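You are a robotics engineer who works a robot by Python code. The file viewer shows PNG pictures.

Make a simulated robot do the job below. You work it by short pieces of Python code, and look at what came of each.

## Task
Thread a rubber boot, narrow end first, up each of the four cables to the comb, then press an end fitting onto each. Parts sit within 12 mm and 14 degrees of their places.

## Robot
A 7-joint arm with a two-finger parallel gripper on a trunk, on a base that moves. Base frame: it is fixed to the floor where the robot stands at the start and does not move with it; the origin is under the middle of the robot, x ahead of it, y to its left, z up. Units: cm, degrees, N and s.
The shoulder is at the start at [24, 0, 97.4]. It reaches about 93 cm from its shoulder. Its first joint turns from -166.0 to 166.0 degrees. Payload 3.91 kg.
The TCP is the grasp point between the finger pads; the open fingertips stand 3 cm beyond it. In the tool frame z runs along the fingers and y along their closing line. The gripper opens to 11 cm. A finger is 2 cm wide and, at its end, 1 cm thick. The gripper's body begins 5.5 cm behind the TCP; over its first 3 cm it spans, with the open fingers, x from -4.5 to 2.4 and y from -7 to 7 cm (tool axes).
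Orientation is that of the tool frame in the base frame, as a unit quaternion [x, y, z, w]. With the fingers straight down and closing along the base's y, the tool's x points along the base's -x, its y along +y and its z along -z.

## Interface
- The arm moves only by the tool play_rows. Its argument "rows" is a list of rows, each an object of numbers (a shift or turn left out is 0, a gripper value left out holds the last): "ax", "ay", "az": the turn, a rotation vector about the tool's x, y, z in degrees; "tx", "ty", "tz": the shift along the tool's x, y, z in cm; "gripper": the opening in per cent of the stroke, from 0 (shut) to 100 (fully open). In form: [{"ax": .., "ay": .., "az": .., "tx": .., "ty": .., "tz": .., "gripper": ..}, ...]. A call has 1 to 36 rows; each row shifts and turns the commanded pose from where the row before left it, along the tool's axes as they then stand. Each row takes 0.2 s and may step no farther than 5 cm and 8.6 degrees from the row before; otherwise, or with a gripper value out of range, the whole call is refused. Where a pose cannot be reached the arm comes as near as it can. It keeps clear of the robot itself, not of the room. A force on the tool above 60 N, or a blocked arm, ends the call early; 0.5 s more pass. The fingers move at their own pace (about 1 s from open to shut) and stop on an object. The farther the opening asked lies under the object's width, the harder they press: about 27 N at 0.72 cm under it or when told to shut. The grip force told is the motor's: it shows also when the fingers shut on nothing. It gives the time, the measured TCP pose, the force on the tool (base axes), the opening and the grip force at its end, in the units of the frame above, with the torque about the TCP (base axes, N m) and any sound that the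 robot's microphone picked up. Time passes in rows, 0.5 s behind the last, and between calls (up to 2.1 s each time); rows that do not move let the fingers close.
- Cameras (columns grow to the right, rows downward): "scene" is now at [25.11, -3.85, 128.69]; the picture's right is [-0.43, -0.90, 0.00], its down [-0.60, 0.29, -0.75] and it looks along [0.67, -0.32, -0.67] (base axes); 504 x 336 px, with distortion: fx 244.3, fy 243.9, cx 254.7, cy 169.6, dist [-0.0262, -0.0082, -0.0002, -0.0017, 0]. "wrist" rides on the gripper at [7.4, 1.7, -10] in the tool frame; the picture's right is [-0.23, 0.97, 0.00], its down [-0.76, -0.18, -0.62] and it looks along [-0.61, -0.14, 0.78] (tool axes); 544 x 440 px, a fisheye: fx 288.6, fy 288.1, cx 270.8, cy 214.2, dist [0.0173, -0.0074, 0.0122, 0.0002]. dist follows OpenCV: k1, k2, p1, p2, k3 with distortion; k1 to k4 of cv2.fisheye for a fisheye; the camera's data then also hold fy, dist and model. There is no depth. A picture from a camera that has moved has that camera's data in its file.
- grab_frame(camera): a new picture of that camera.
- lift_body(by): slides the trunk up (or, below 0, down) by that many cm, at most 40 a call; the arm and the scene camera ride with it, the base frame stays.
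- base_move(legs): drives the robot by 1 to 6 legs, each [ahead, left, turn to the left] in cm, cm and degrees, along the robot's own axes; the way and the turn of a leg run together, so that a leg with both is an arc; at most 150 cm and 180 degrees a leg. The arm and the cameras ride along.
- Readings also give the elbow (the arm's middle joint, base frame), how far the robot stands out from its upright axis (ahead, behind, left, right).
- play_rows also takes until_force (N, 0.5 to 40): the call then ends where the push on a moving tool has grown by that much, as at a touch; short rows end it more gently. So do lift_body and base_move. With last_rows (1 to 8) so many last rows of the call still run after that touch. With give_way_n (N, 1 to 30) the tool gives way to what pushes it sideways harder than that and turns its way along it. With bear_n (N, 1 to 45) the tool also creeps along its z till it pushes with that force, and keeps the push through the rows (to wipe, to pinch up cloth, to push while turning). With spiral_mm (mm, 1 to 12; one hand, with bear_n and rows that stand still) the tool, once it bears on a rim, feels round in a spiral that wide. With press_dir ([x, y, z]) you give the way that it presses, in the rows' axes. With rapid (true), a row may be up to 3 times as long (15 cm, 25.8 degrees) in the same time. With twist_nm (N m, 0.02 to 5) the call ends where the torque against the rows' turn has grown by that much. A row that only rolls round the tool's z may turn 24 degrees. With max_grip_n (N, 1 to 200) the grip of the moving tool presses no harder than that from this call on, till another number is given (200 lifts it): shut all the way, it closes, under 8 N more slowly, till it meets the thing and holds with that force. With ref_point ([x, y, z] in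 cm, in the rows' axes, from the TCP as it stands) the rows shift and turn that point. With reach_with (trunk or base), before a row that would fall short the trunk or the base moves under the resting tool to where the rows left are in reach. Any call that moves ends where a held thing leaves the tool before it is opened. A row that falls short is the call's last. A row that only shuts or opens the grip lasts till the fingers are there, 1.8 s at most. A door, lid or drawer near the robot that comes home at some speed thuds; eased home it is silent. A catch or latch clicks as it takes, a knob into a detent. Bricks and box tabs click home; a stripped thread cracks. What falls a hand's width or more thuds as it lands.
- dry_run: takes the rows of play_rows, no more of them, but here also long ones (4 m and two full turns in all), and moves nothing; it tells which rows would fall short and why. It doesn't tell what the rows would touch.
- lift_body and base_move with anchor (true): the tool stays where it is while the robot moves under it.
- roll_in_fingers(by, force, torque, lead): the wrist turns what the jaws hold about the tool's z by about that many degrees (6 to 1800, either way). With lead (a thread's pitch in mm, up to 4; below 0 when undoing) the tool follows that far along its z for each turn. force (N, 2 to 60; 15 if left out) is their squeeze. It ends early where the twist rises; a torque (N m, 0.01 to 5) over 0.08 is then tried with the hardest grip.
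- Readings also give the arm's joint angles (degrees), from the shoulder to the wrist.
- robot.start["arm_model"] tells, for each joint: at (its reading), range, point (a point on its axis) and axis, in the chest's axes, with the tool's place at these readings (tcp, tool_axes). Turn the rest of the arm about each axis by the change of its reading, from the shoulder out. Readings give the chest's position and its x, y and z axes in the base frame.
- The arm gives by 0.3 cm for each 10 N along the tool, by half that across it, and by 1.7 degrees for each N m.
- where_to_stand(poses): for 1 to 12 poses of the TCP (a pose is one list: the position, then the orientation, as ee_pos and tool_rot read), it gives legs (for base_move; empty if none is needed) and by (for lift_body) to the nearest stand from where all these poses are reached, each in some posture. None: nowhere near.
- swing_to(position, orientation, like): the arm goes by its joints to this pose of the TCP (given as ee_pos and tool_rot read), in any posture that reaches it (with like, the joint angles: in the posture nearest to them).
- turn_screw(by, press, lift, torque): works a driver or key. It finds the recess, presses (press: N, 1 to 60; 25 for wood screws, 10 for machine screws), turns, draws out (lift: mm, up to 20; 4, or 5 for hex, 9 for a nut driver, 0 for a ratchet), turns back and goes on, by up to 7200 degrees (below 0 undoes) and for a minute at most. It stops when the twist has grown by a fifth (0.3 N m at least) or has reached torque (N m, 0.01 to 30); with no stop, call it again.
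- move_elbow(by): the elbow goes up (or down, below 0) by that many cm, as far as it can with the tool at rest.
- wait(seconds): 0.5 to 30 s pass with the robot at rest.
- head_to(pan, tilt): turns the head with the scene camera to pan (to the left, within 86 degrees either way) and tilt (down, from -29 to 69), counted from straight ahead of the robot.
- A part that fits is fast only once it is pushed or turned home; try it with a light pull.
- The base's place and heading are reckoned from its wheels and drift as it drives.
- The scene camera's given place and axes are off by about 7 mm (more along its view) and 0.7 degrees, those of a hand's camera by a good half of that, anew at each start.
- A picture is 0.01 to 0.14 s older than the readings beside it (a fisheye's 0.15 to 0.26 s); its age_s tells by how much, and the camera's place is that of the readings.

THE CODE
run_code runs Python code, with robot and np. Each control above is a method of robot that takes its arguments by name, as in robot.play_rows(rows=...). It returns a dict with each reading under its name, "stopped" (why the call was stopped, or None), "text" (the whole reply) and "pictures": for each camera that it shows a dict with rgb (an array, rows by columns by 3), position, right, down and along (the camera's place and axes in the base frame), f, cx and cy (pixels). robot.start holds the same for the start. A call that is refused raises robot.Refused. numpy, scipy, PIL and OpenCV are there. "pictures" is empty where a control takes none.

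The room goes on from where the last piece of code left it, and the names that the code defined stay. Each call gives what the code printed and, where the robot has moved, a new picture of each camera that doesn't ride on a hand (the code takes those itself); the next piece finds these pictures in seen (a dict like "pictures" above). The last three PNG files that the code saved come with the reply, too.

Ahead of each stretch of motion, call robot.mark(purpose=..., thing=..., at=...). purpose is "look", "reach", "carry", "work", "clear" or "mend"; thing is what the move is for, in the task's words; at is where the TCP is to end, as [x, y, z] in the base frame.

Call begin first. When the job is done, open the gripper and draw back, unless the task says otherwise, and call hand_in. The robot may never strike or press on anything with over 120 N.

Request:
begin()

```text
The code runs in /workdir/runs/start0.
time: 0.0
ee_pos: [44.9, 17.54, 108.64]
tool_rot: [0.0, 1.0, 0.0, 0.0]
force: [0.8, 0.4, 0.6]
moment: [0.01, -0.03, 0.01]
width: 11.0
gripper_force: 0.0
joint angles: [26.4, 108.9, -43.4, 120.8, -45.9, 115.2, -67.0]
elbow: [54.84, -12.41, 111.58]
trunk travel left (down, up): [-48.9, 19.4]
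robot x, y, heading: [0.01, 0.12, -0.1]
stands out: [62.5, 34.0, 34.0, 34.0]
chest position: [14.06, -0.02, 97.37]
chest axes: [[1.0, 0.0, 0.0], [0.0, 1.0, 0.0], [0.0, 0.0, 1.0]]
head pan, tilt: [-25.4, 41.8]
at 0 s; pictures: scene
```

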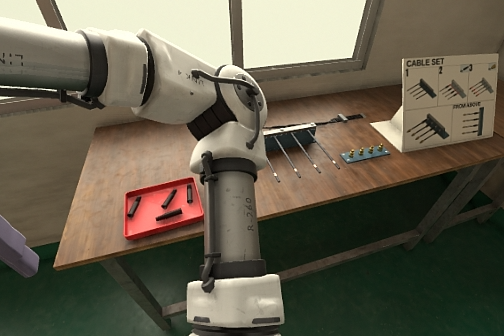

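```python
from PIL import Image
import cv2, json
s=robot.start
print({k:v for k,v in s.items() if k not in('pictures',)})
for k,p in s['pictures'].items():
    print(k,{a:b for a,b in p.items() if a!='rgb'})
def save(img,name,scale=1,box=None):
    im=Image.fromarray(np.asarray(img).astype(np.uint8))
    if box: im=im.crop(box)
    if scale!=1: im=im.resize((int(im.width*scale),int(im.height*scale)),Image.LANCZOS)
    im.save(name)
r=robot.grab_frame(camera='wrist')
print(r['text'])
w=r['pictures']['wrist']
print({a:b for a,b in w.items() if a!='rgb'})
save(w['rgb'],'w.png',2)
save(s['pictures']['scene']['rgb'],'s.png',3)
save(s['pictures']['scene']['rgb'],'s2.png',6,(250,40,504,200))
```

```text
{'stopped': None, 'text': 'time: 0.0\nee_pos: [44.9, 17.54, 108.64]\ntool_rot: [0.0, 1.0, 0.0, 0.0]\nforce: [0.8, 0.4, 0.6]\nmoment: [0.01, -0.03, 0.01]\nwidth: 11.0\ngripper_force: 0.0\njoint angles: [26.4, 108.9, -43.4, 120.8, -45.9, 115.2, -67.0]\nelbow: [54.84, -12.41, 111.58]\ntrunk travel left (down, up): [-48.9, 19.4]\nrobot x, y, heading: [0.01, 0.12, -0.1]\nstands out: [62.5, 34.0, 34.0, 34.0]\nchest position: [14.06, -0.02, 97.37]\nchest axes: [[1.0, 0.0, 0.0], [0.0, 1.0, 0.0], [0.0, 0.0, 1.0]]\nhead pan, tilt: [-25.4, 41.8]', 'time': 0.0, 'ee_pos': [44.9, 17.54, 108.64], 'tool_rot': [0.0, 1.0, 0.0, 0.0], 'force': [0.8, 0.4, 0.6], 'moment': [0.01, -0.03, 0.01], 'width': 11.0, 'gripper_force': 0.0, 'joint angles': [26.4, 108.9, -43.4, 120.8, -45.9, 115.2, -67.0], 'elbow': [54.84, -12.41, 111.58], 'trunk travel left (down, up)': [-48.9, 19.4], 'robot x, y, heading': [0.01, 0.12, -0.1], 'stands out': [62.5, 34.0, 34.0, 34.0], 'chest position': [14.06, -0.02, 97.37], 'chest axes': [[1.0, 0.0, 0.0], [0.0, 1.0, 0.0], [0.0, 0.0, 1.0]], 'head pan, tilt': [-25.4, 41.8], 'arm_model':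 {'at': [26.35, 108.91, -43.36, 120.77, -45.88, 115.16, -67.05], 'range': [[-164.0, 164.0], [-66.0, 124.0], [-147.0, 147.0], [2.0, 147.0], [-164.0, 164.0], [-115.0, 115.0], [-172.0, 172.0]], 'point': [[10.0, 0.0, 10.0], [10.0, 0.0, 0.0], [19.16, -4.54, 3.5], [40.85, -12.58, 14.09], [39.52, -2.95, 21.22], [30.87, 17.45, 31.63], [30.87, 17.45, 24.63]], 'axis': [[0.0, 0.0, -1.0], [-0.4439, -0.8961, 0.0], [0.8477, -0.4199, 0.3241], [-0.5221, -0.5527, 0.6495], [-0.3532, 0.8333, 0.4252], [-0.9208, -0.3901, -0.0004], [0.0003, 0.0002, -1.0]], 'slides': [False, False, False, False, False, False, False], 'tcp': [30.88, 17.45, 11.13], 'tool_axes': [[-1.0, -0.0001, -0.0003], [-0.0001, 1.0, 0.0002], [0.0003, 0.0002, -1.0]]}}
scene {'position': array([ 25.11,  -3.85, 128.69]), 'right': array([-0.429 , -0.9033,  0.    ]), 'down': array([-0.6024,  0.2861, -0.7451]), 'along': array([ 0.6731, -0.3197, -0.6669]), 'f': 244.3, 'cx': 254.7, 'cy': 169.6, 'fy': 243.9, 'dist': array([-0.0262, -0.0082, -0.0002, -0.0017,  0.    ]), 'model': 'radial', 'age_s': 0.093}
wrist {'position': array([ 37.54,  19.1 , 118.41]), 'right': array([2.264e-01, 9.741e-01, 2.000e-04]), 'down': array([ 0.7619, -0.1772,  0.623 ]), 'along': array([ 0.6069, -0.141 , -0.7822]), 'f': 288.6, 'cx': 270.8, 'cy': 214.2, 'fy': 288.1, 'dist': array([ 0.0173, -0.0074,  0.0122,  0.0002]), 'model': 'fisheye', 'age_s': 0.18}
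taken
{'position': array([ 37.54,  19.1 , 118.41]), 'right': array([2.264e-01, 9.741e-01, 2.000e-04]), 'down': array([ 0.7619, -0.1772,  0.623 ]), 'along': array([ 0.6069, -0.141 , -0.7822]), 'f': 288.6, 'cx': 270.8, 'cy': 214.2, 'fy': 288.1, 'dist': array([ 0.0173, -0.0074,  0.0122,  0.0002]), 'model': 'fisheye', 'age_s': 0.18}
at 0 s; pictures: w.png, s.png, s2.png
```

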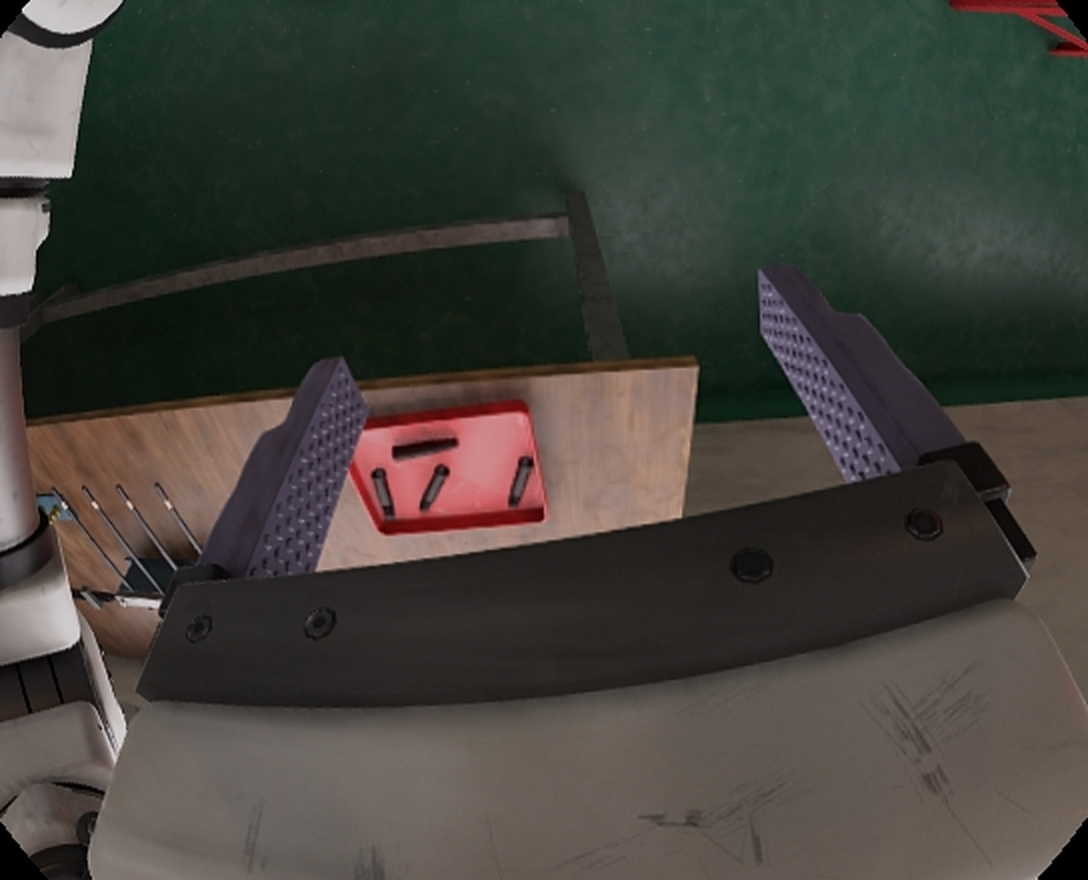

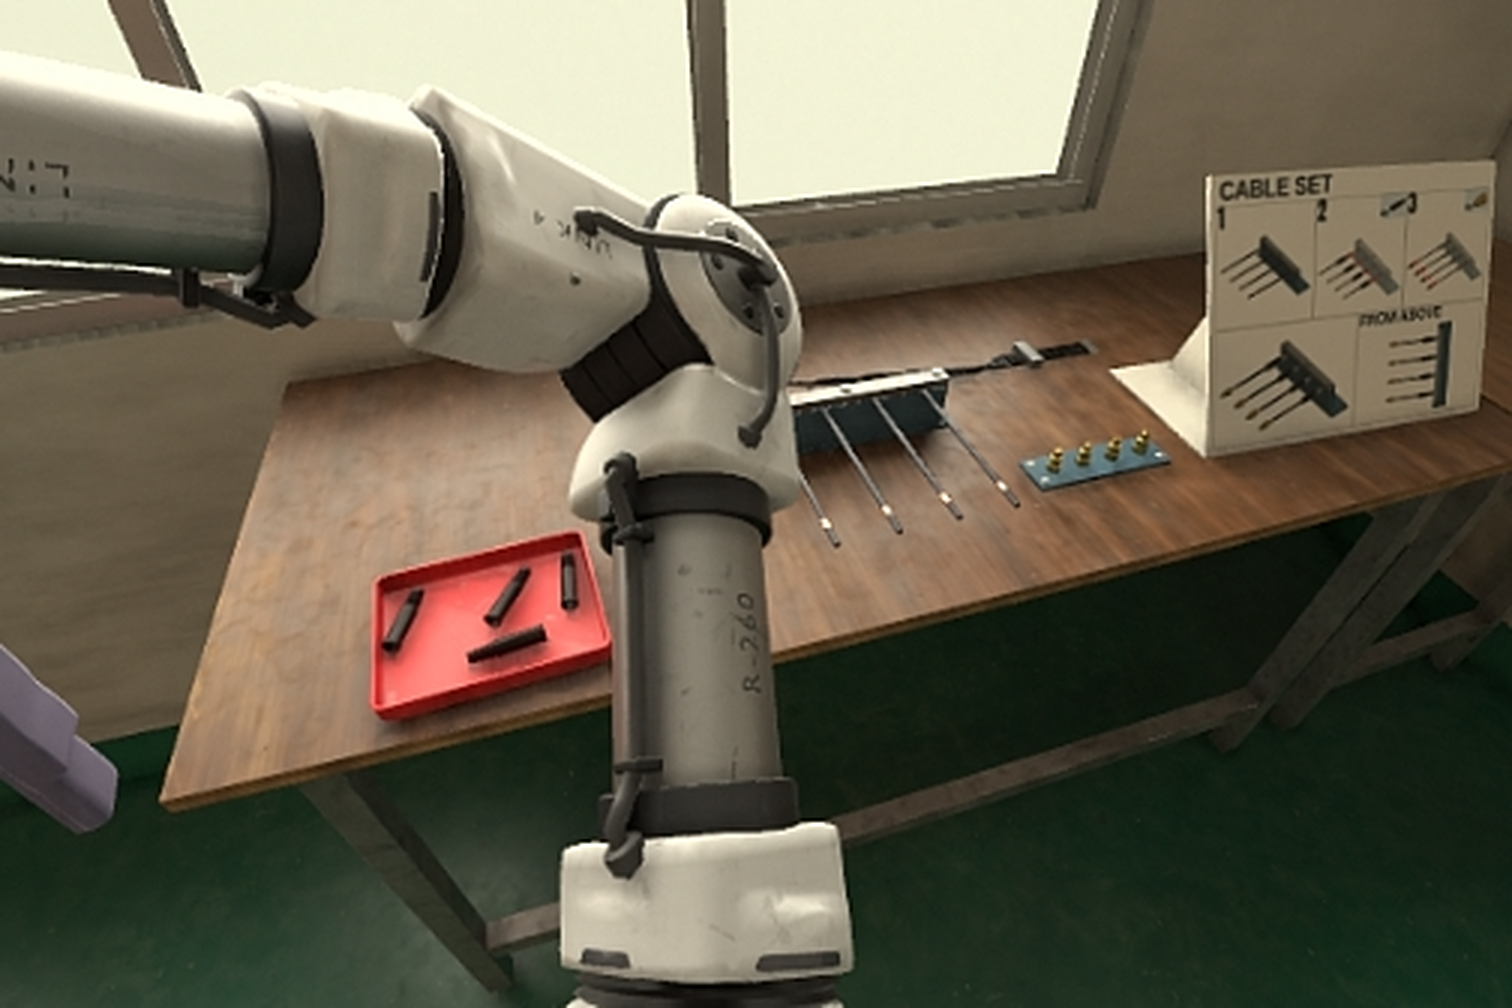

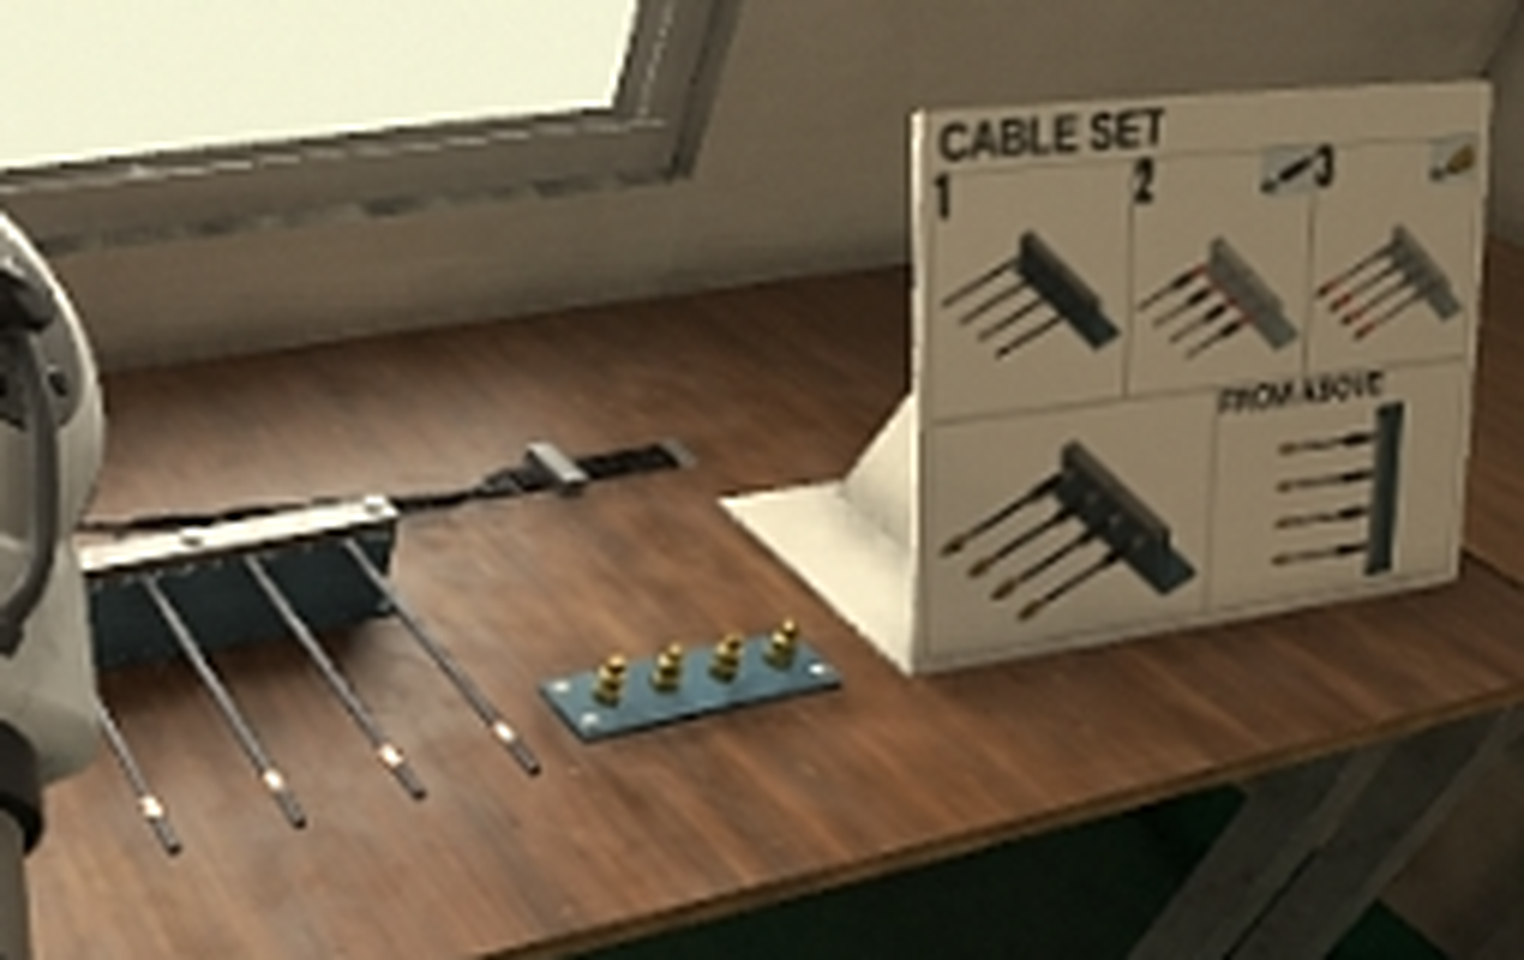

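```python
from scipy.spatial.transform import Rotation as Rot
from scipy.optimize import least_squares
np.set_printoptions(precision=3,suppress=True,linewidth=160)
def K(c): return np.array([[c['f'],0,c['cx']],[0,c['fy'],c['cy']],[0,0,1.]])
def Rc(c): return np.stack([c['right'],c['down'],c['along']],1)
def ray(c,uv):
    p=np.array(uv,float).reshape(1,1,2)
    if c['model']=='fisheye': n=cv2.fisheye.undistortPoints(p,K(c),np.array(c['dist'],float))[0,0]
    else: n=cv2.undistortPoints(p,K(c),np.array(c['dist'],float))[0,0]
    d=Rc(c)@np.array([n[0],n[1],1.]); return np.array(c['position'],float),d/np.linalg.norm(d)
def proj(c,P):
    P=np.atleast_2d(np.array(P,float)); X=(P-c['position'])@Rc(c)
    if c['model']=='fisheye':
        r=np.hypot(X[:,0],X[:,1])+1e-12; th=np.arctan2(r,X[:,2]); k=c['dist']
        td=th*(1+k[0]*th**2+k[1]*th**4+k[2]*th**6+k[3]*th**8)
        u=np.stack([c['f']*td*X[:,0]/r+c['cx'],c['fy']*td*X[:,1]/r+c['cy']],1)
    else:
        u=cv2.projectPoints(X.reshape(-1,1,3),np.zeros(3),np.zeros(3),K(c),np.array(c['dist'],float))[0].reshape(-1,2)
    return u if len(u)>1 else u[0]
def tri(obs):
    A=np.zeros((3,3));b=np.zeros(3)
    rs=[ray(c,uv) for c,uv in obs]
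    for o,d in rs:
        M=np.eye(3)-np.outer(d,d);A+=M;b+=M@o
    P=np.linalg.solve(A,b)
    return P,[round(float(np.linalg.norm(np.cross(P-o,d))),3) for o,d in rs]
def onz(c,uv,z):
    o,d=ray(c,uv); return o+d*(z-o[2])/d[2]
def onplane(c,uv,P,n):
    o,d=ray(c,uv); return o+d*np.dot(np.array(P)-o,n)/np.dot(d,n)
from PIL import ImageDraw
def zoom(c,box,sc,name,pts=None,grid=10,gamma=1.0,lines=None):
    a=np.asarray(c['rgb']).astype(np.float32)
    if gamma!=1: a=255*(a/255)**gamma
    im=Image.fromarray(a.astype(np.uint8)).crop(box); im=im.resize((im.width*sc,im.height*sc),Image.BICUBIC)
    d=ImageDraw.Draw(im)
    f=lambda u,v:((u-box[0]+.5)*sc,(v-box[1]+.5)*sc)
    if grid:
        for u in range(-(-box[0]//grid)*grid,box[2],grid):
            x=f(u,0)[0]; d.line([(x,0),(x,8)],fill=(255,255,0)); d.text((x+2,8),str(u),fill=(255,255,0))
            for v in range(-(-box[1]//grid)*grid,box[3],grid):
                y=f(0,v)[1]; d.ellipse([x-1,y-1,x+1,y+1],fill=(0,255,255))
        for v in range(-(-box[1]//grid)*grid,box[3],grid):
            y=f(0,v)[1]; d.line([(0,y),(8,y)],fill=(255,255,0)); d.text((10,y-5),str(v),fill=(255,255,0))
    if lines is not None:
        for L in lines:
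            d.line([f(*p) for p in L],fill=(0,255,0),width=1)
    if pts is not None:
        for p in np.atleast_2d(pts):
            x,y=f(*p); d.line([(x-6,y),(x+6,y)],fill=(0,255,0)); d.line([(x,y-6),(x,y+6)],fill=(0,255,0))
    im.save(name)
S0=s['pictures']['scene']; W0=w
zoom(S0,(115,170,215,245),12,'a.png')
zoom(W0,(170,190,285,275),11,'b.png')
zoom(W0,(10,225,115,315),11,'c.png')
```

```text
at 0 s; pictures: a.png, b.png, c.png
```

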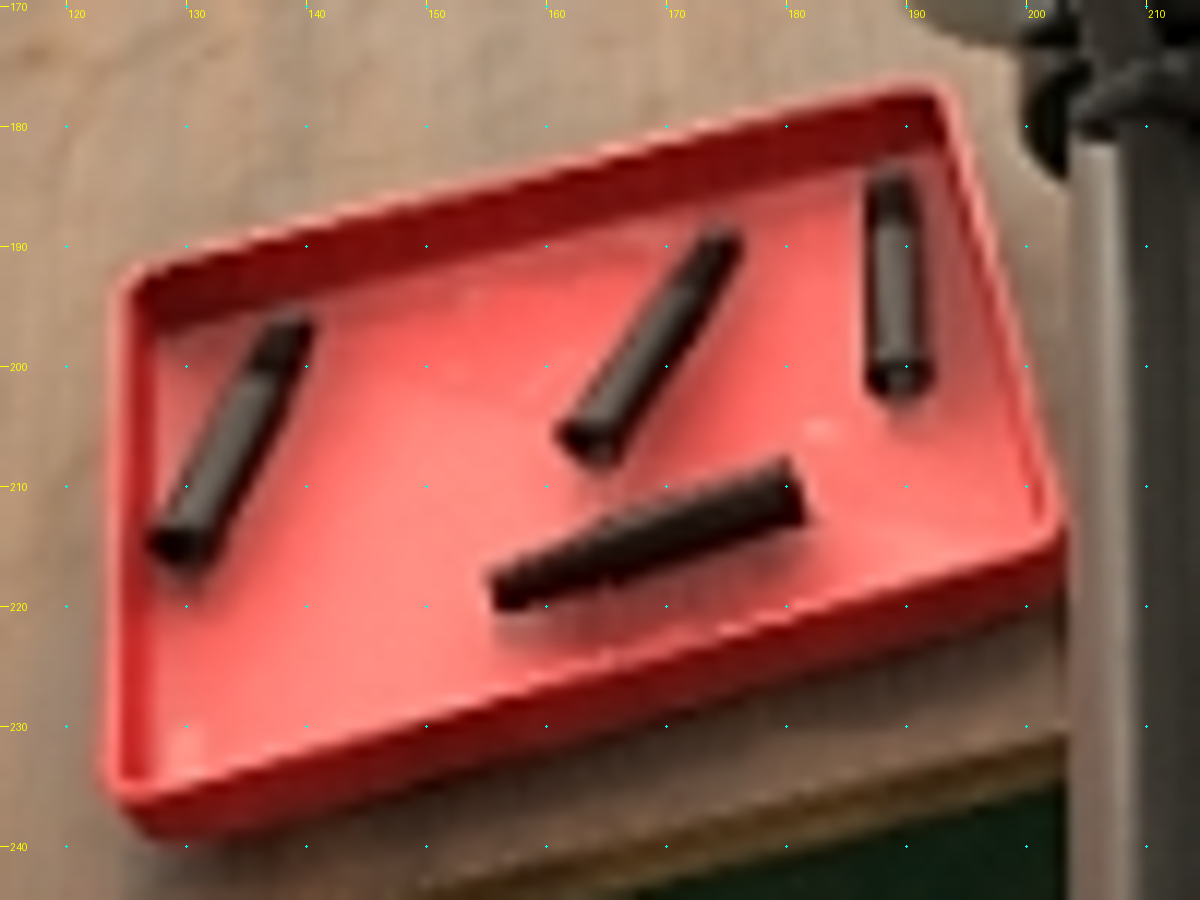

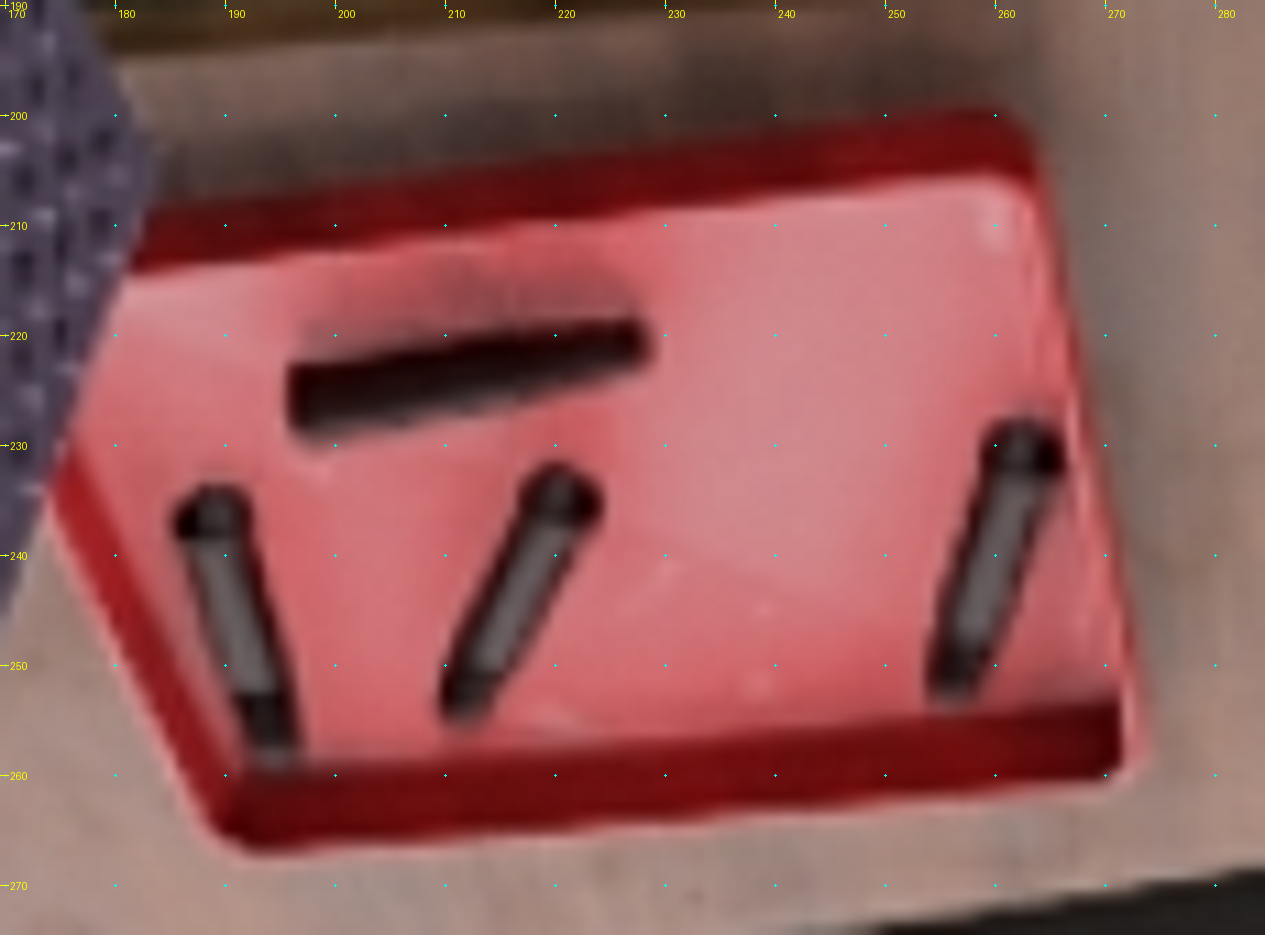

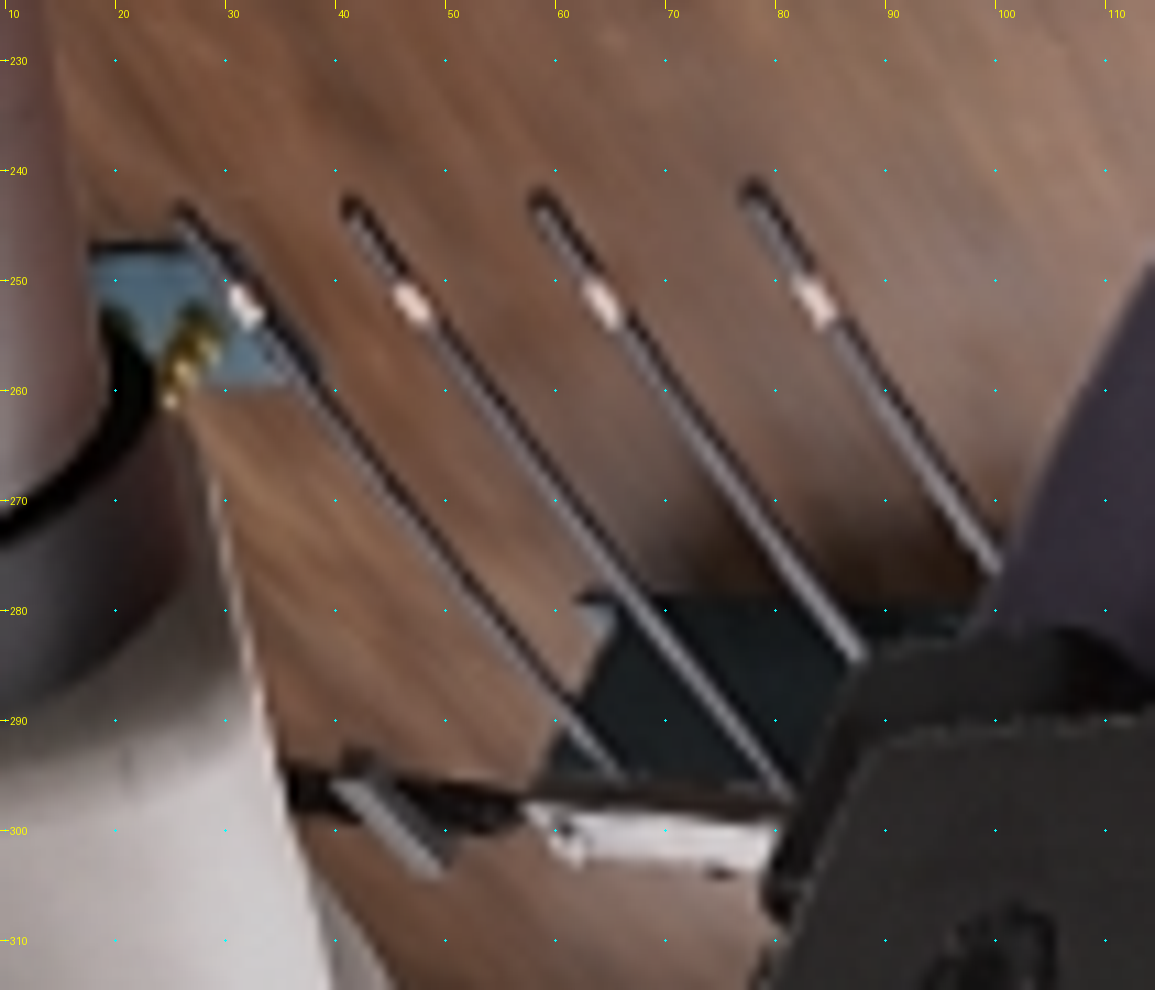

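```python
zoom(S0,(260,110,350,190),13,'a.png')
zoom(S0,(335,135,395,170),20,'b.png')
pairs={'A wide':((129.5,215),(262.5,230.5)),'A nar':((138.5,197),(256,251.5)),
'B wide':((163.5,206),(220.5,235)),'B nar':((174.5,190),(211.5,253.5)),
'C wide':((189.3,201),(188.8,236.5)),'C nar':((188.6,185),(194.3,258)),
'D wide':((180.8,210.3),(196.3,226.3)),'D nar':((155.7,219),(228.2,220.8)),
'table':((54,266.5),(348,182.5))}
for k,(a,b) in pairs.items(): print(k,*tri([(S0,a),(W0,b)]))
```

```text
A wide [74.166  8.939 77.007] [0.732, 0.732]
A nar [79.903  6.098 76.787] [0.809, 0.809]
B wide [73.777  0.314 76.667] [0.742, 0.742]
B nar [78.887 -3.672 76.281] [0.761, 0.761]
C wide [72.937 -6.524 76.338] [0.676, 0.676]
C nar [79.166 -7.923 76.431] [0.639, 0.639]
D wide [70.352 -3.622 76.723] [0.658, 0.658]
D nar [70.65   2.974 76.366] [0.612, 0.612]
table [67.003 26.259 76.261] [0.549, 0.549]
at 0 s; pictures: a.png, b.png
```

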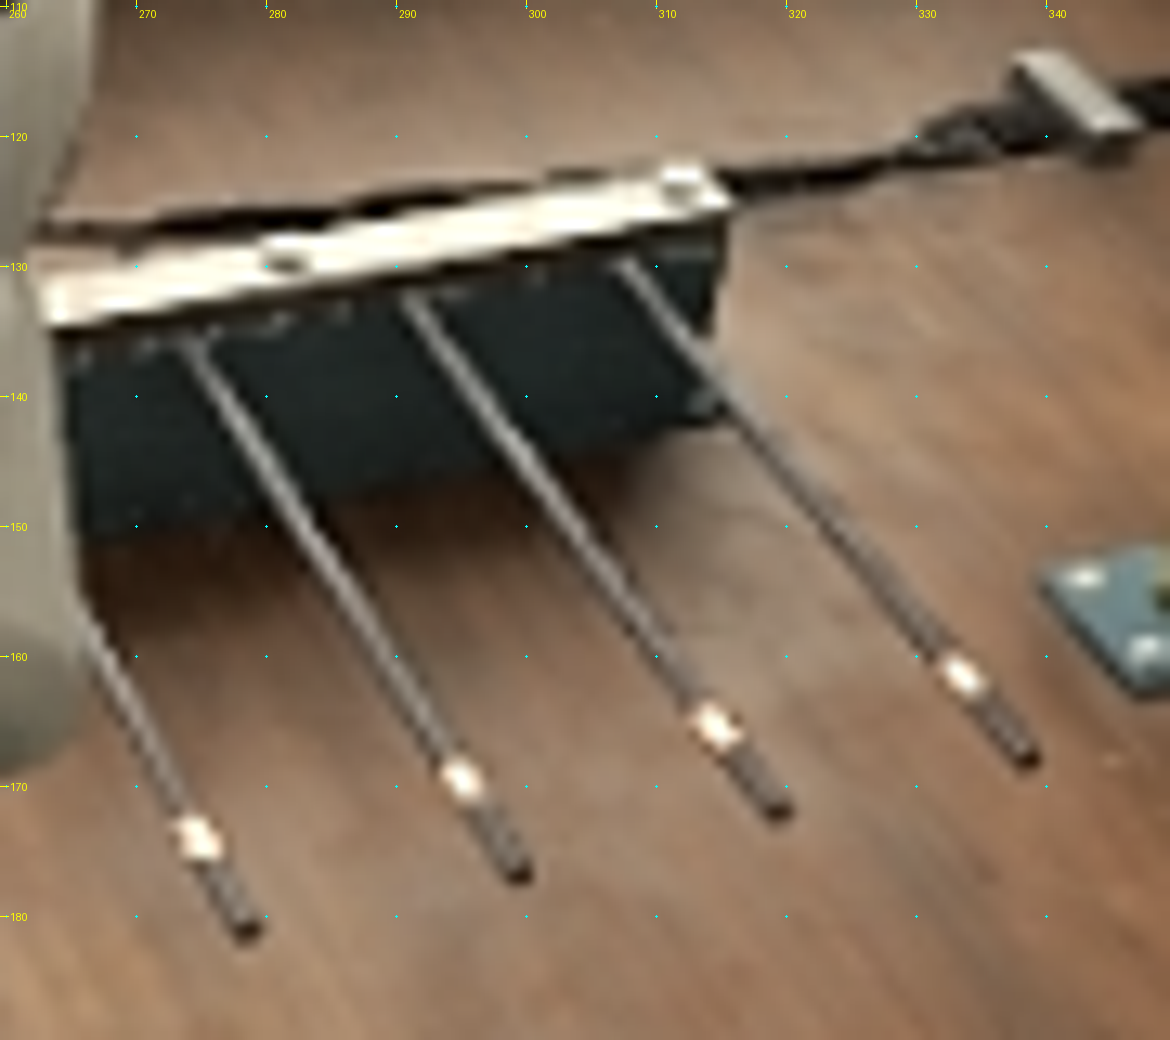

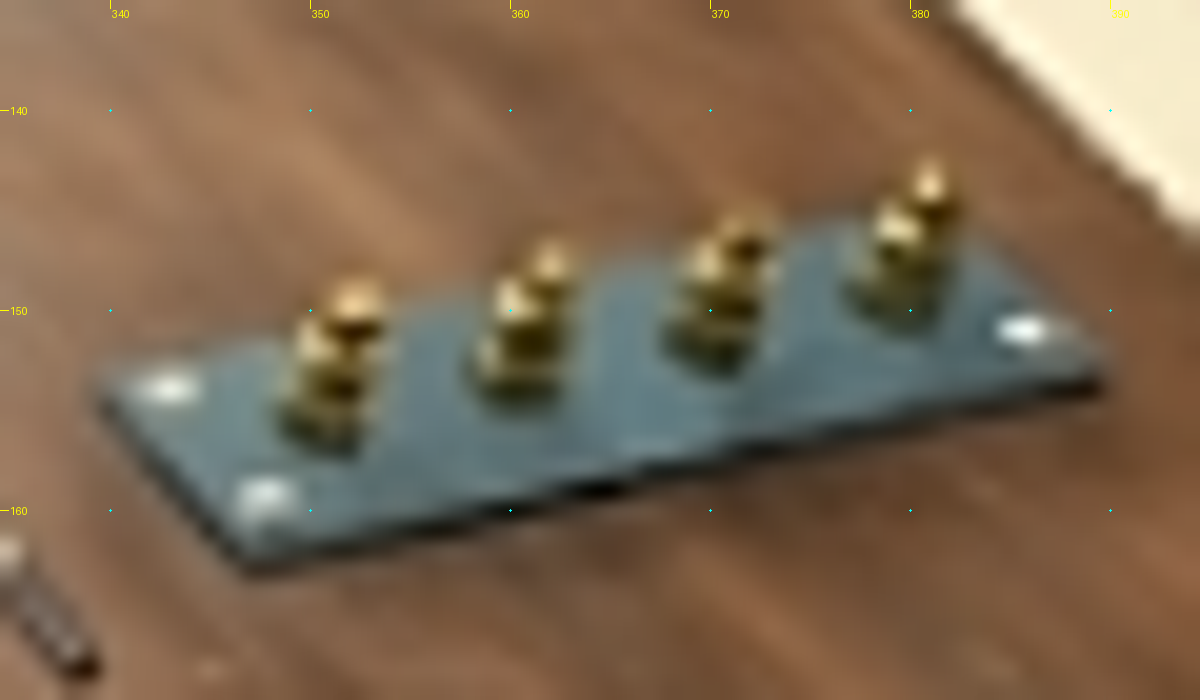

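```python
pairs2={'tip1':((278.5,181),(77.8,241.8)),'tip2':((299.5,176.7),(58.6,242.7)),'tip3':((319.5,171.8),(41.4,243.3)),'tip4':((338.7,167.8),(26,243.6)),
'b1':((274.7,173.8),(83.5,252)),'b2':((295,169.3),(64.2,252.1)),'b3':((314.5,165.2),(46.9,252.2)),'b4':((333.4,161.4),(31.8,252.3)),
'root3':((290.7,132),(80.8,296.7)),'root4':((307.3,129.3),(66,295)),'screw':((311.8,123.5),(61,301)),'fit1top':((352.5,149.3),(25,261)),
'platecorner':((346.5,162.3),(29.5,247.7)),'platecorner2':((339,153.5),(37.8,259.3))}
for k,(a,b) in pairs2.items(): print(k,*tri([(S0,a),(W0,b)]))
for uv in [(54,266.5),(260,217),(503,154),(96,128),(400,86),(402,152),(371,123),(493,136),(350.5,155.5),(360.3,153.2),(370.2,151.3),(379.3,149.3),(346.5,162.5),(389.7,153)]: print(uv,onz(S0,uv,75.5))
```

```text
tip1 [ 65.497 -30.467  80.762] [0.615, 0.615]
tip2 [ 64.692 -36.86   80.6  ] [0.537, 0.537]
tip3 [ 63.916 -43.285  80.539] [0.591, 0.591]
tip4 [ 63.014 -49.661  80.432] [0.566, 0.566]
b1 [ 68.366 -30.834  80.979] [0.588, 0.588]
b2 [ 67.487 -37.101  80.958] [0.626, 0.626]
b3 [ 66.581 -43.36   80.936] [0.619, 0.619]
b4 [ 65.89  -49.948  80.626] [0.577, 0.577]
root3 [ 84.25  -46.037  81.116] [0.893, 0.893]
root4 [ 83.857 -52.818  80.578] [0.92, 0.92]
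screw [ 84.534 -54.95   82.141] [0.843, 0.843]
fit1top [ 71.282 -63.709  77.018] [0.665, 0.665]
platecorner [ 67.99  -58.622  75.457] [0.64, 0.64]
platecorner2 [ 72.71  -59.339  75.544] [0.716, 0.716]
(54, 266.5) [68.298 26.716 75.5  ]
(260, 217) [ 60.916 -22.437  75.5  ]
(503, 154) [  47.194 -115.969   75.5  ]
(96, 128) [129.688  18.266  75.5  ]
(400, 86) [ 106.502 -130.084   75.5  ]
(402, 152) [ 64.599 -81.411  75.5  ]
(371, 123) [ 84.364 -86.114  75.5  ]
(493, 136) [  55.746 -125.449   75.5  ]
(350.5, 155.5) [ 71.067 -62.944  75.5  ]
(360.3, 153.2) [ 70.58  -67.051  75.5  ]
(370.2, 151.3) [ 69.886 -71.126  75.5  ]
(379.3, 149.3) [ 69.345 -75.077  75.5  ]
(346.5, 162.5) [ 68.69 -59.05  75.5 ]
(389.7, 153) [ 66.11  -76.817  75.5  ]
at 0 s; pictures: none, as the robot has not moved
```

```python
am=s['arm_model']
q0=np.array(am['at']);PT=np.array(am['point']);AX=np.array(am['axis']);AX/=np.linalg.norm(AX,axis=1)[:,None];RG=np.array(am['range'])
def fk(q,full=False):
    R=np.eye(3);t=np.zeros(3);pts=[]
    for i in range(7):
        pts.append(R@PT[i]+t)
        Ri=Rot.from_rotvec(AX[i]*np.radians(q[i]-q0[i])).as_matrix()
        t=t+R@(PT[i]-Ri@PT[i]);R=R@Ri
    p=R@np.array(am['tcp'])+t;T=R@np.array(am['tool_axes']).T
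    return (p,T,np.array(pts)) if full else (p,T)
print(fk(np.zeros(7),True))
def Rtool(yaw,pitch=0):
    # yaw: heading of tool x (camera side); pitch: fingers swing from straight down towards that heading
    return (Rot.from_euler('z',yaw,degrees=True)*Rot.from_euler('y',-pitch,degrees=True)*Rot.from_quat([1,0,0,0])).as_matrix()
def pose(p,R): return [float(x) for x in p]+[float(x) for x in Rot.from_matrix(R).as_quat()]
ya=-8.3
P=[pose([76,8,79],Rtool(-26)),pose([70.5,-1.5,79],Rtool(88)),pose([60,-29.6,83],Rtool(ya)),pose([82,-33,83],Rtool(ya)),pose([57.5,-48.8,83],Rtool(ya)),pose([80,-52.2,83],Rtool(ya)),
   pose([71,-63,79],Rtool(ya)),pose([69.3,-75,79],Rtool(ya)),pose([60,-29.6,81],Rtool(ya,90)),pose([57.5,-48.8,81],Rtool(ya,90))]
print(robot.where_to_stand(poses=P)['text'])
print(robot.where_to_stand(poses=P[:6])['text'])
print(robot.where_to_stand(poses=P[6:])['text'])
import time
```

```text
(array([  9.996,  -0.011, -92.509]), array([[-1.,  0., -0.],
       [ 0.,  1., -0.],
       [ 0., -0., -1.]]), array([[ 10.   ,   0.   ,  10.   ],
       [ 10.   ,   0.   ,   0.   ],
       [  9.998,  -0.002, -10.806],
       [ 13.525,   0.001, -36.001],
       [  9.991,  -0.002, -47.528],
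       [  9.99 ,  -0.005, -72.009],
       [  9.99 ,  -0.007, -79.009]]))
legs: [[7.5, -15.0, 0.0], [0.0, 0.0, -15.0]]
by: 10.0
legs: [[7.5, -22.5, 0.0]]
by: 0.0
legs: [[22.5, -22.5, 0.0]]
by: 10.0
at 0 s; pictures: scene
```

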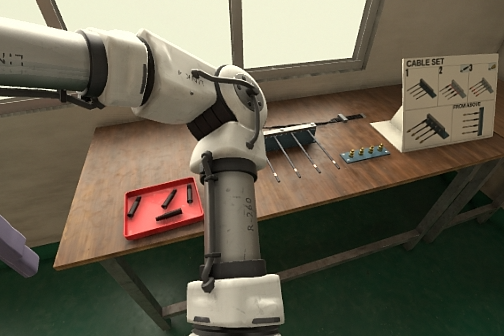

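```python
robot.mark(purpose='reach',thing='rubber boot',at=[49.3,-19.4,108.6])
r=robot.base_move(legs=[[4.5,-30,-8.3]]); print(r['text'])
r=robot.head_to(pan=12,tilt=45); print(r['text'])
last=r
W1=robot.grab_frame(camera='wrist')['pictures']['wrist']; S1=robot.grab_frame(camera='scene')['pictures']['scene']
print({a:b for a,b in W1.items() if a!='rgb'})
save(W1['rgb'],'w.png',2); save(S1['rgb'],'s.png',3)
```

```text
time: 3.0
ee_pos: [49.4, -19.51, 108.48]
tool_rot: [0.074, 0.997, 0.0, 0.001]
force: [-0.5, 0.0, 0.0]
moment: [-0.01, 0.02, 0.0]
width: 11.0
gripper_force: 0.1
joint angles: [26.4, 108.9, -43.4, 120.8, -45.9, 115.1, -67.0]
elbow: [54.98, -50.78, 111.43]
trunk travel left (down, up): [-48.9, 19.4]
robot x, y, heading: [2.48, -30.41, -8.4]
stands out: [62.5, 34.0, 34.0, 34.0]
chest position: [16.1, -32.29, 97.48]
chest axes: [[0.9891, -0.1473, -0.0001], [0.1473, 0.9891, -0.0003], [0.0001, 0.0003, 1.0]]
head pan, tilt: [-25.4, 41.8]
time: 4.4
ee_pos: [49.23, -19.71, 108.47]
tool_rot: [0.074, 0.997, 0.0, 0.001]
force: [-0.9, 0.4, 0.1]
moment: [0.0, 0.01, 0.03]
width: 11.0
gripper_force: 0.0
joint angles: [26.4, 108.9, -43.4, 120.8, -45.9, 115.2, -67.0]
elbow: [54.6, -50.49, 111.42]
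trunk travel left (down, up): [-48.9, 19.4]
robot x, y, heading: [2.48, -30.44, -8.4]
stands out: [62.5, 34.0, 34.0, 34.0]
chest position: [16.1, -32.3, 97.38]
chest axes: [[0.9891, -0.1475, 0.0], [0.1475, 0.9891, 0.0], [0.0, 0.0, 1.0]]
head pan, tilt: [12.0, 45.0]
{'position': array([ 42.27, -16.98, 118.51]), 'right': array([0.367, 0.93 , 0.   ]), 'down': array([ 0.727, -0.287,  0.623]), 'along': array([ 0.58 , -0.229, -0.782]), 'f': 288.6, 'cx': 270.8, 'cy': 214.2, 'fy': 288.1, 'dist': array([ 0.017, -0.007,  0.012,  0.   ]), 'model': 'fisheye', 'age_s': 0.176}
at 4 s; pictures: scene, w.png, s.png
```

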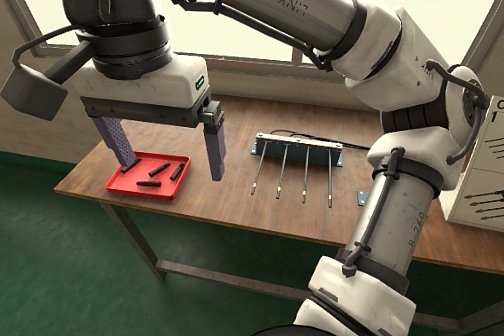

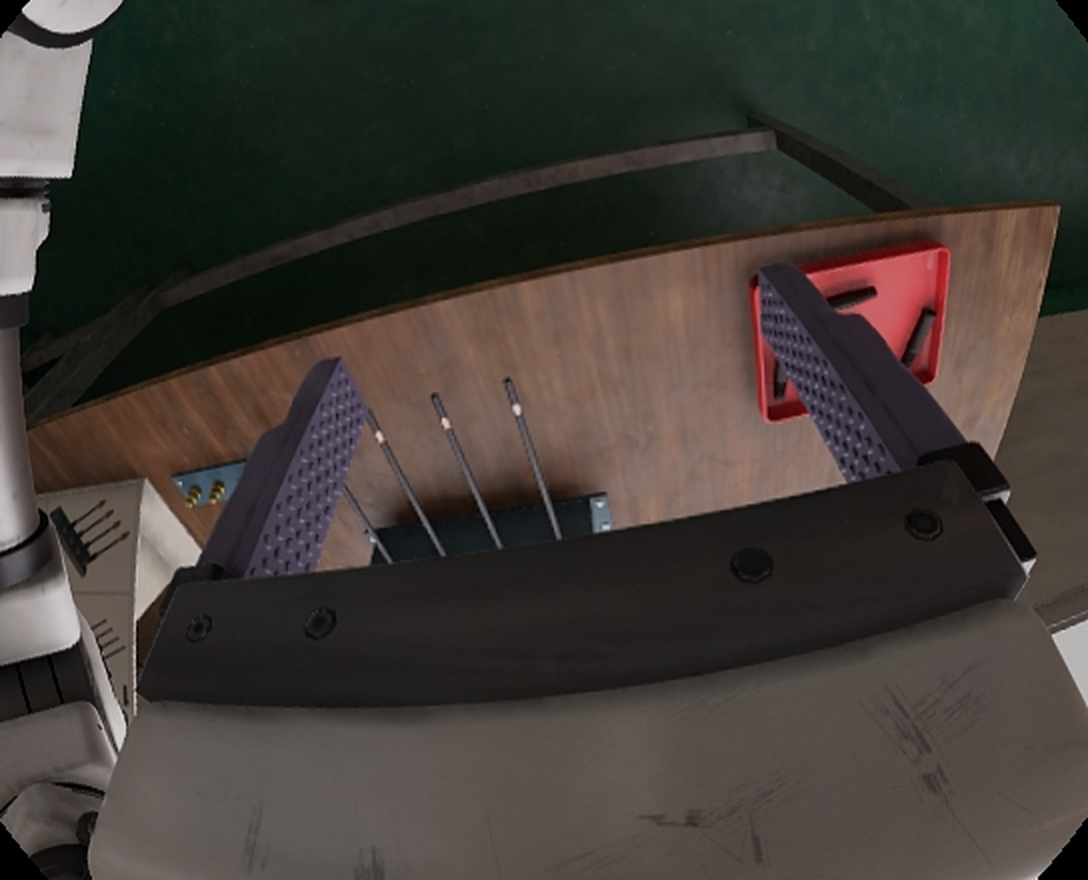

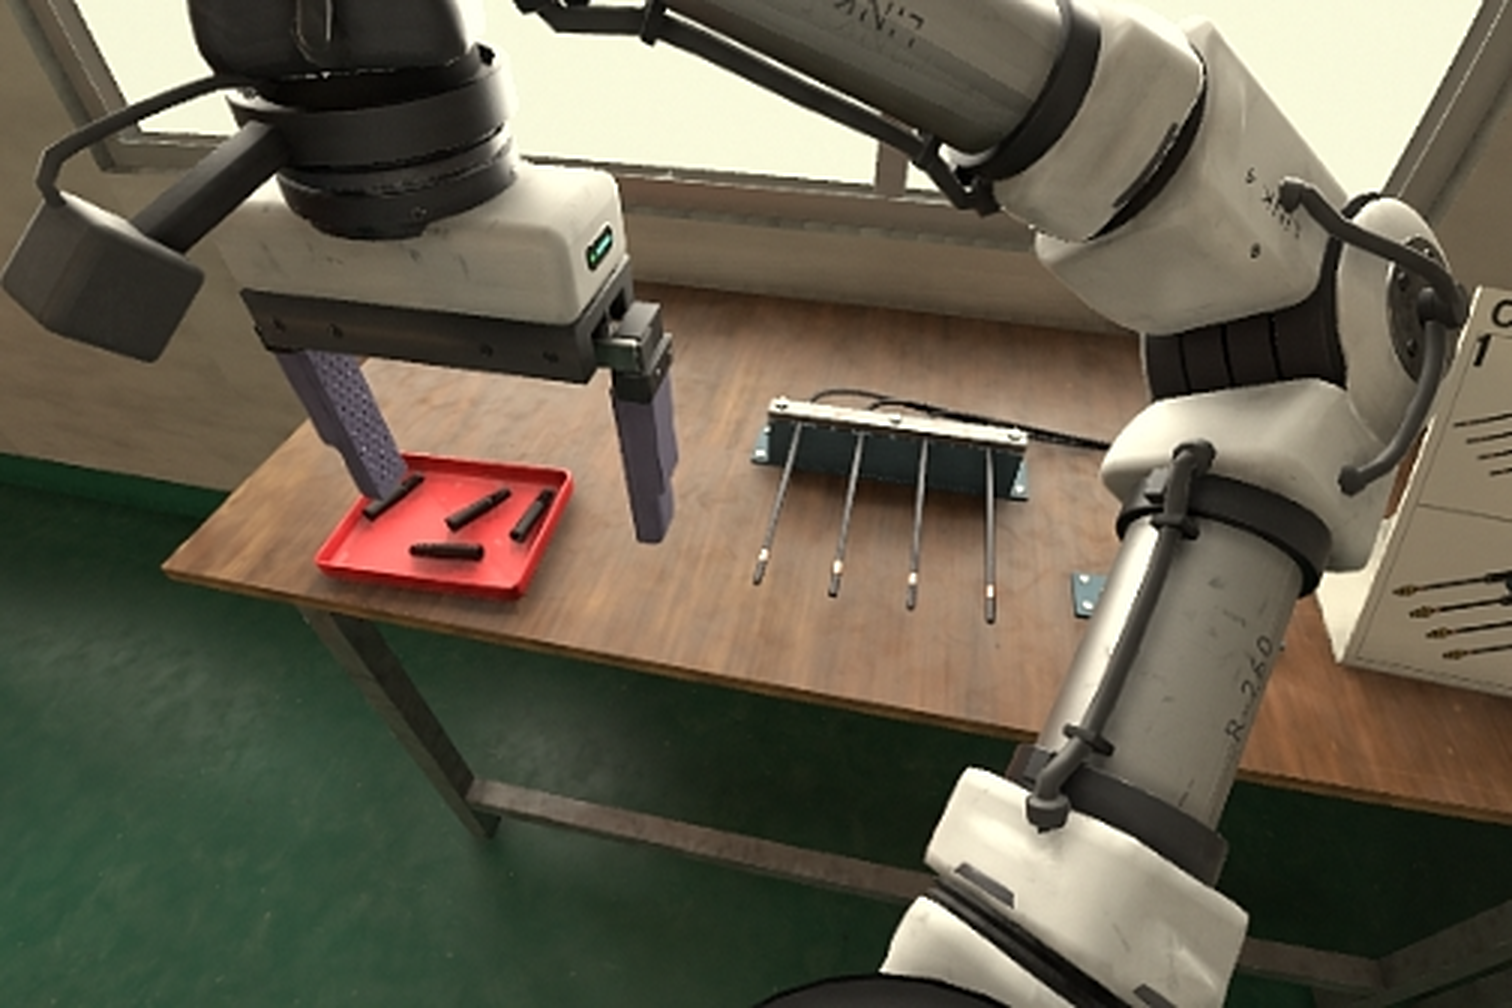

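```python
def ortho(c,xr,yr,z,res):
    xs=np.arange(xr[1],xr[0],-res);ys=np.arange(yr[1],yr[0],-res)
    X,Y=np.meshgrid(xs,ys,indexing='ij')
    uv=proj(c,np.stack([X.ravel(),Y.ravel(),np.full(X.size,z)],1)).reshape(*X.shape,2).astype(np.float32)
    return cv2.remap(np.asarray(c['rgb']).astype(np.uint8),uv[...,0],uv[...,1],cv2.INTER_CUBIC),uv
def ortho_im(c,xr,yr,z,res,step=2,gamma=1,polys=None):
    a=ortho(c,xr,yr,z,res)[0]
    im=Image.fromarray((255*(a/255.)**gamma).astype(np.uint8));d=ImageDraw.Draw(im)
    for x in np.arange(np.ceil(xr[0]),xr[1],step):
        d.text((2,(xr[1]-x)/res-5),'%g'%x,fill=(255,255,0))
        for y in np.arange(np.ceil(yr[0]),yr[1],step):
            u,v=(yr[1]-y)/res,(xr[1]-x)/res; d.ellipse([u-1,v-1,u+1,v+1],fill=(0,255,255))
    for y in np.arange(np.ceil(yr[0]),yr[1],step): d.text(((yr[1]-y)/res-5,2),'%g'%y,fill=(255,255,0))
    for pl in (polys or []):
        d.line([((yr[1]-p[1])/res,(xr[1]-p[0])/res) for p in pl],fill=(0,255,0))
    return im
def hcat(ims,name):
    W=sum(i.width for i in ims);H=max(i.height for i in ims);o=Image.new('RGB',(W,H));x=0
    for i in ims: o.paste(i,(x,0));x+=i.width
    o.save(name)
for k,a,b in [('tip1',(77.8,241.8),(253.7,190.3)),('tip2',(58.6,242.7),(217.2,198)),('b1',(83.5,252),(258.2,204.5)),('b2',(64.2,252.1),(222.7,211.5)),('table',(348,182.5),(529,104)),('Dnar',(228.2,220.8),(438,145.5)),('Awide',(262.5,230.5),(464,157))]:
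    print(k,*tri([(W0,a),(W1,b)]))
for k,a,b in [('tip1',(278.5,181),(252,193.3)),('tip2',(299.5,176.7),(277.3,197.5)),('tip4',(338.7,167.8),(330,206.5)),('table',(54,266.5),(54,189.5))]:
    print(k,*tri([(S0,a),(S1,b)]))
hcat([ortho_im(W0,(64,86),(-14,14),76.3,0.035),ortho_im(S1,(64,86),(-14,14),76.3,0.035)],'a.png')
zoom(S1,(440,160,504,240),12,'b.png')
```

```text
tip1 [ 64.023 -28.411  81.884] [0.068, 0.068]
tip2 [ 63.169 -34.295  81.959] [0.061, 0.061]
b1 [ 66.733 -28.775  82.071] [0.008, 0.008]
b2 [ 65.818 -34.638  82.14 ] [0.025, 0.025]
table [67.136 26.537 75.329] [0.113, 0.113]
Dnar [69.54   3.416 76.879] [0.035, 0.035]
Awide [73.71   9.07  76.607] [0.116, 0.116]
tip1 [ 64.211 -29.331  83.44 ] [0.162, 0.162]
tip2 [ 63.249 -35.277  83.459] [0.199, 0.199]
tip4 [ 61.311 -47.08   83.658] [0.127, 0.127]
table [67.027 25.734 77.331] [0.167, 0.167]
at 4 s; pictures: a.png, b.png
```

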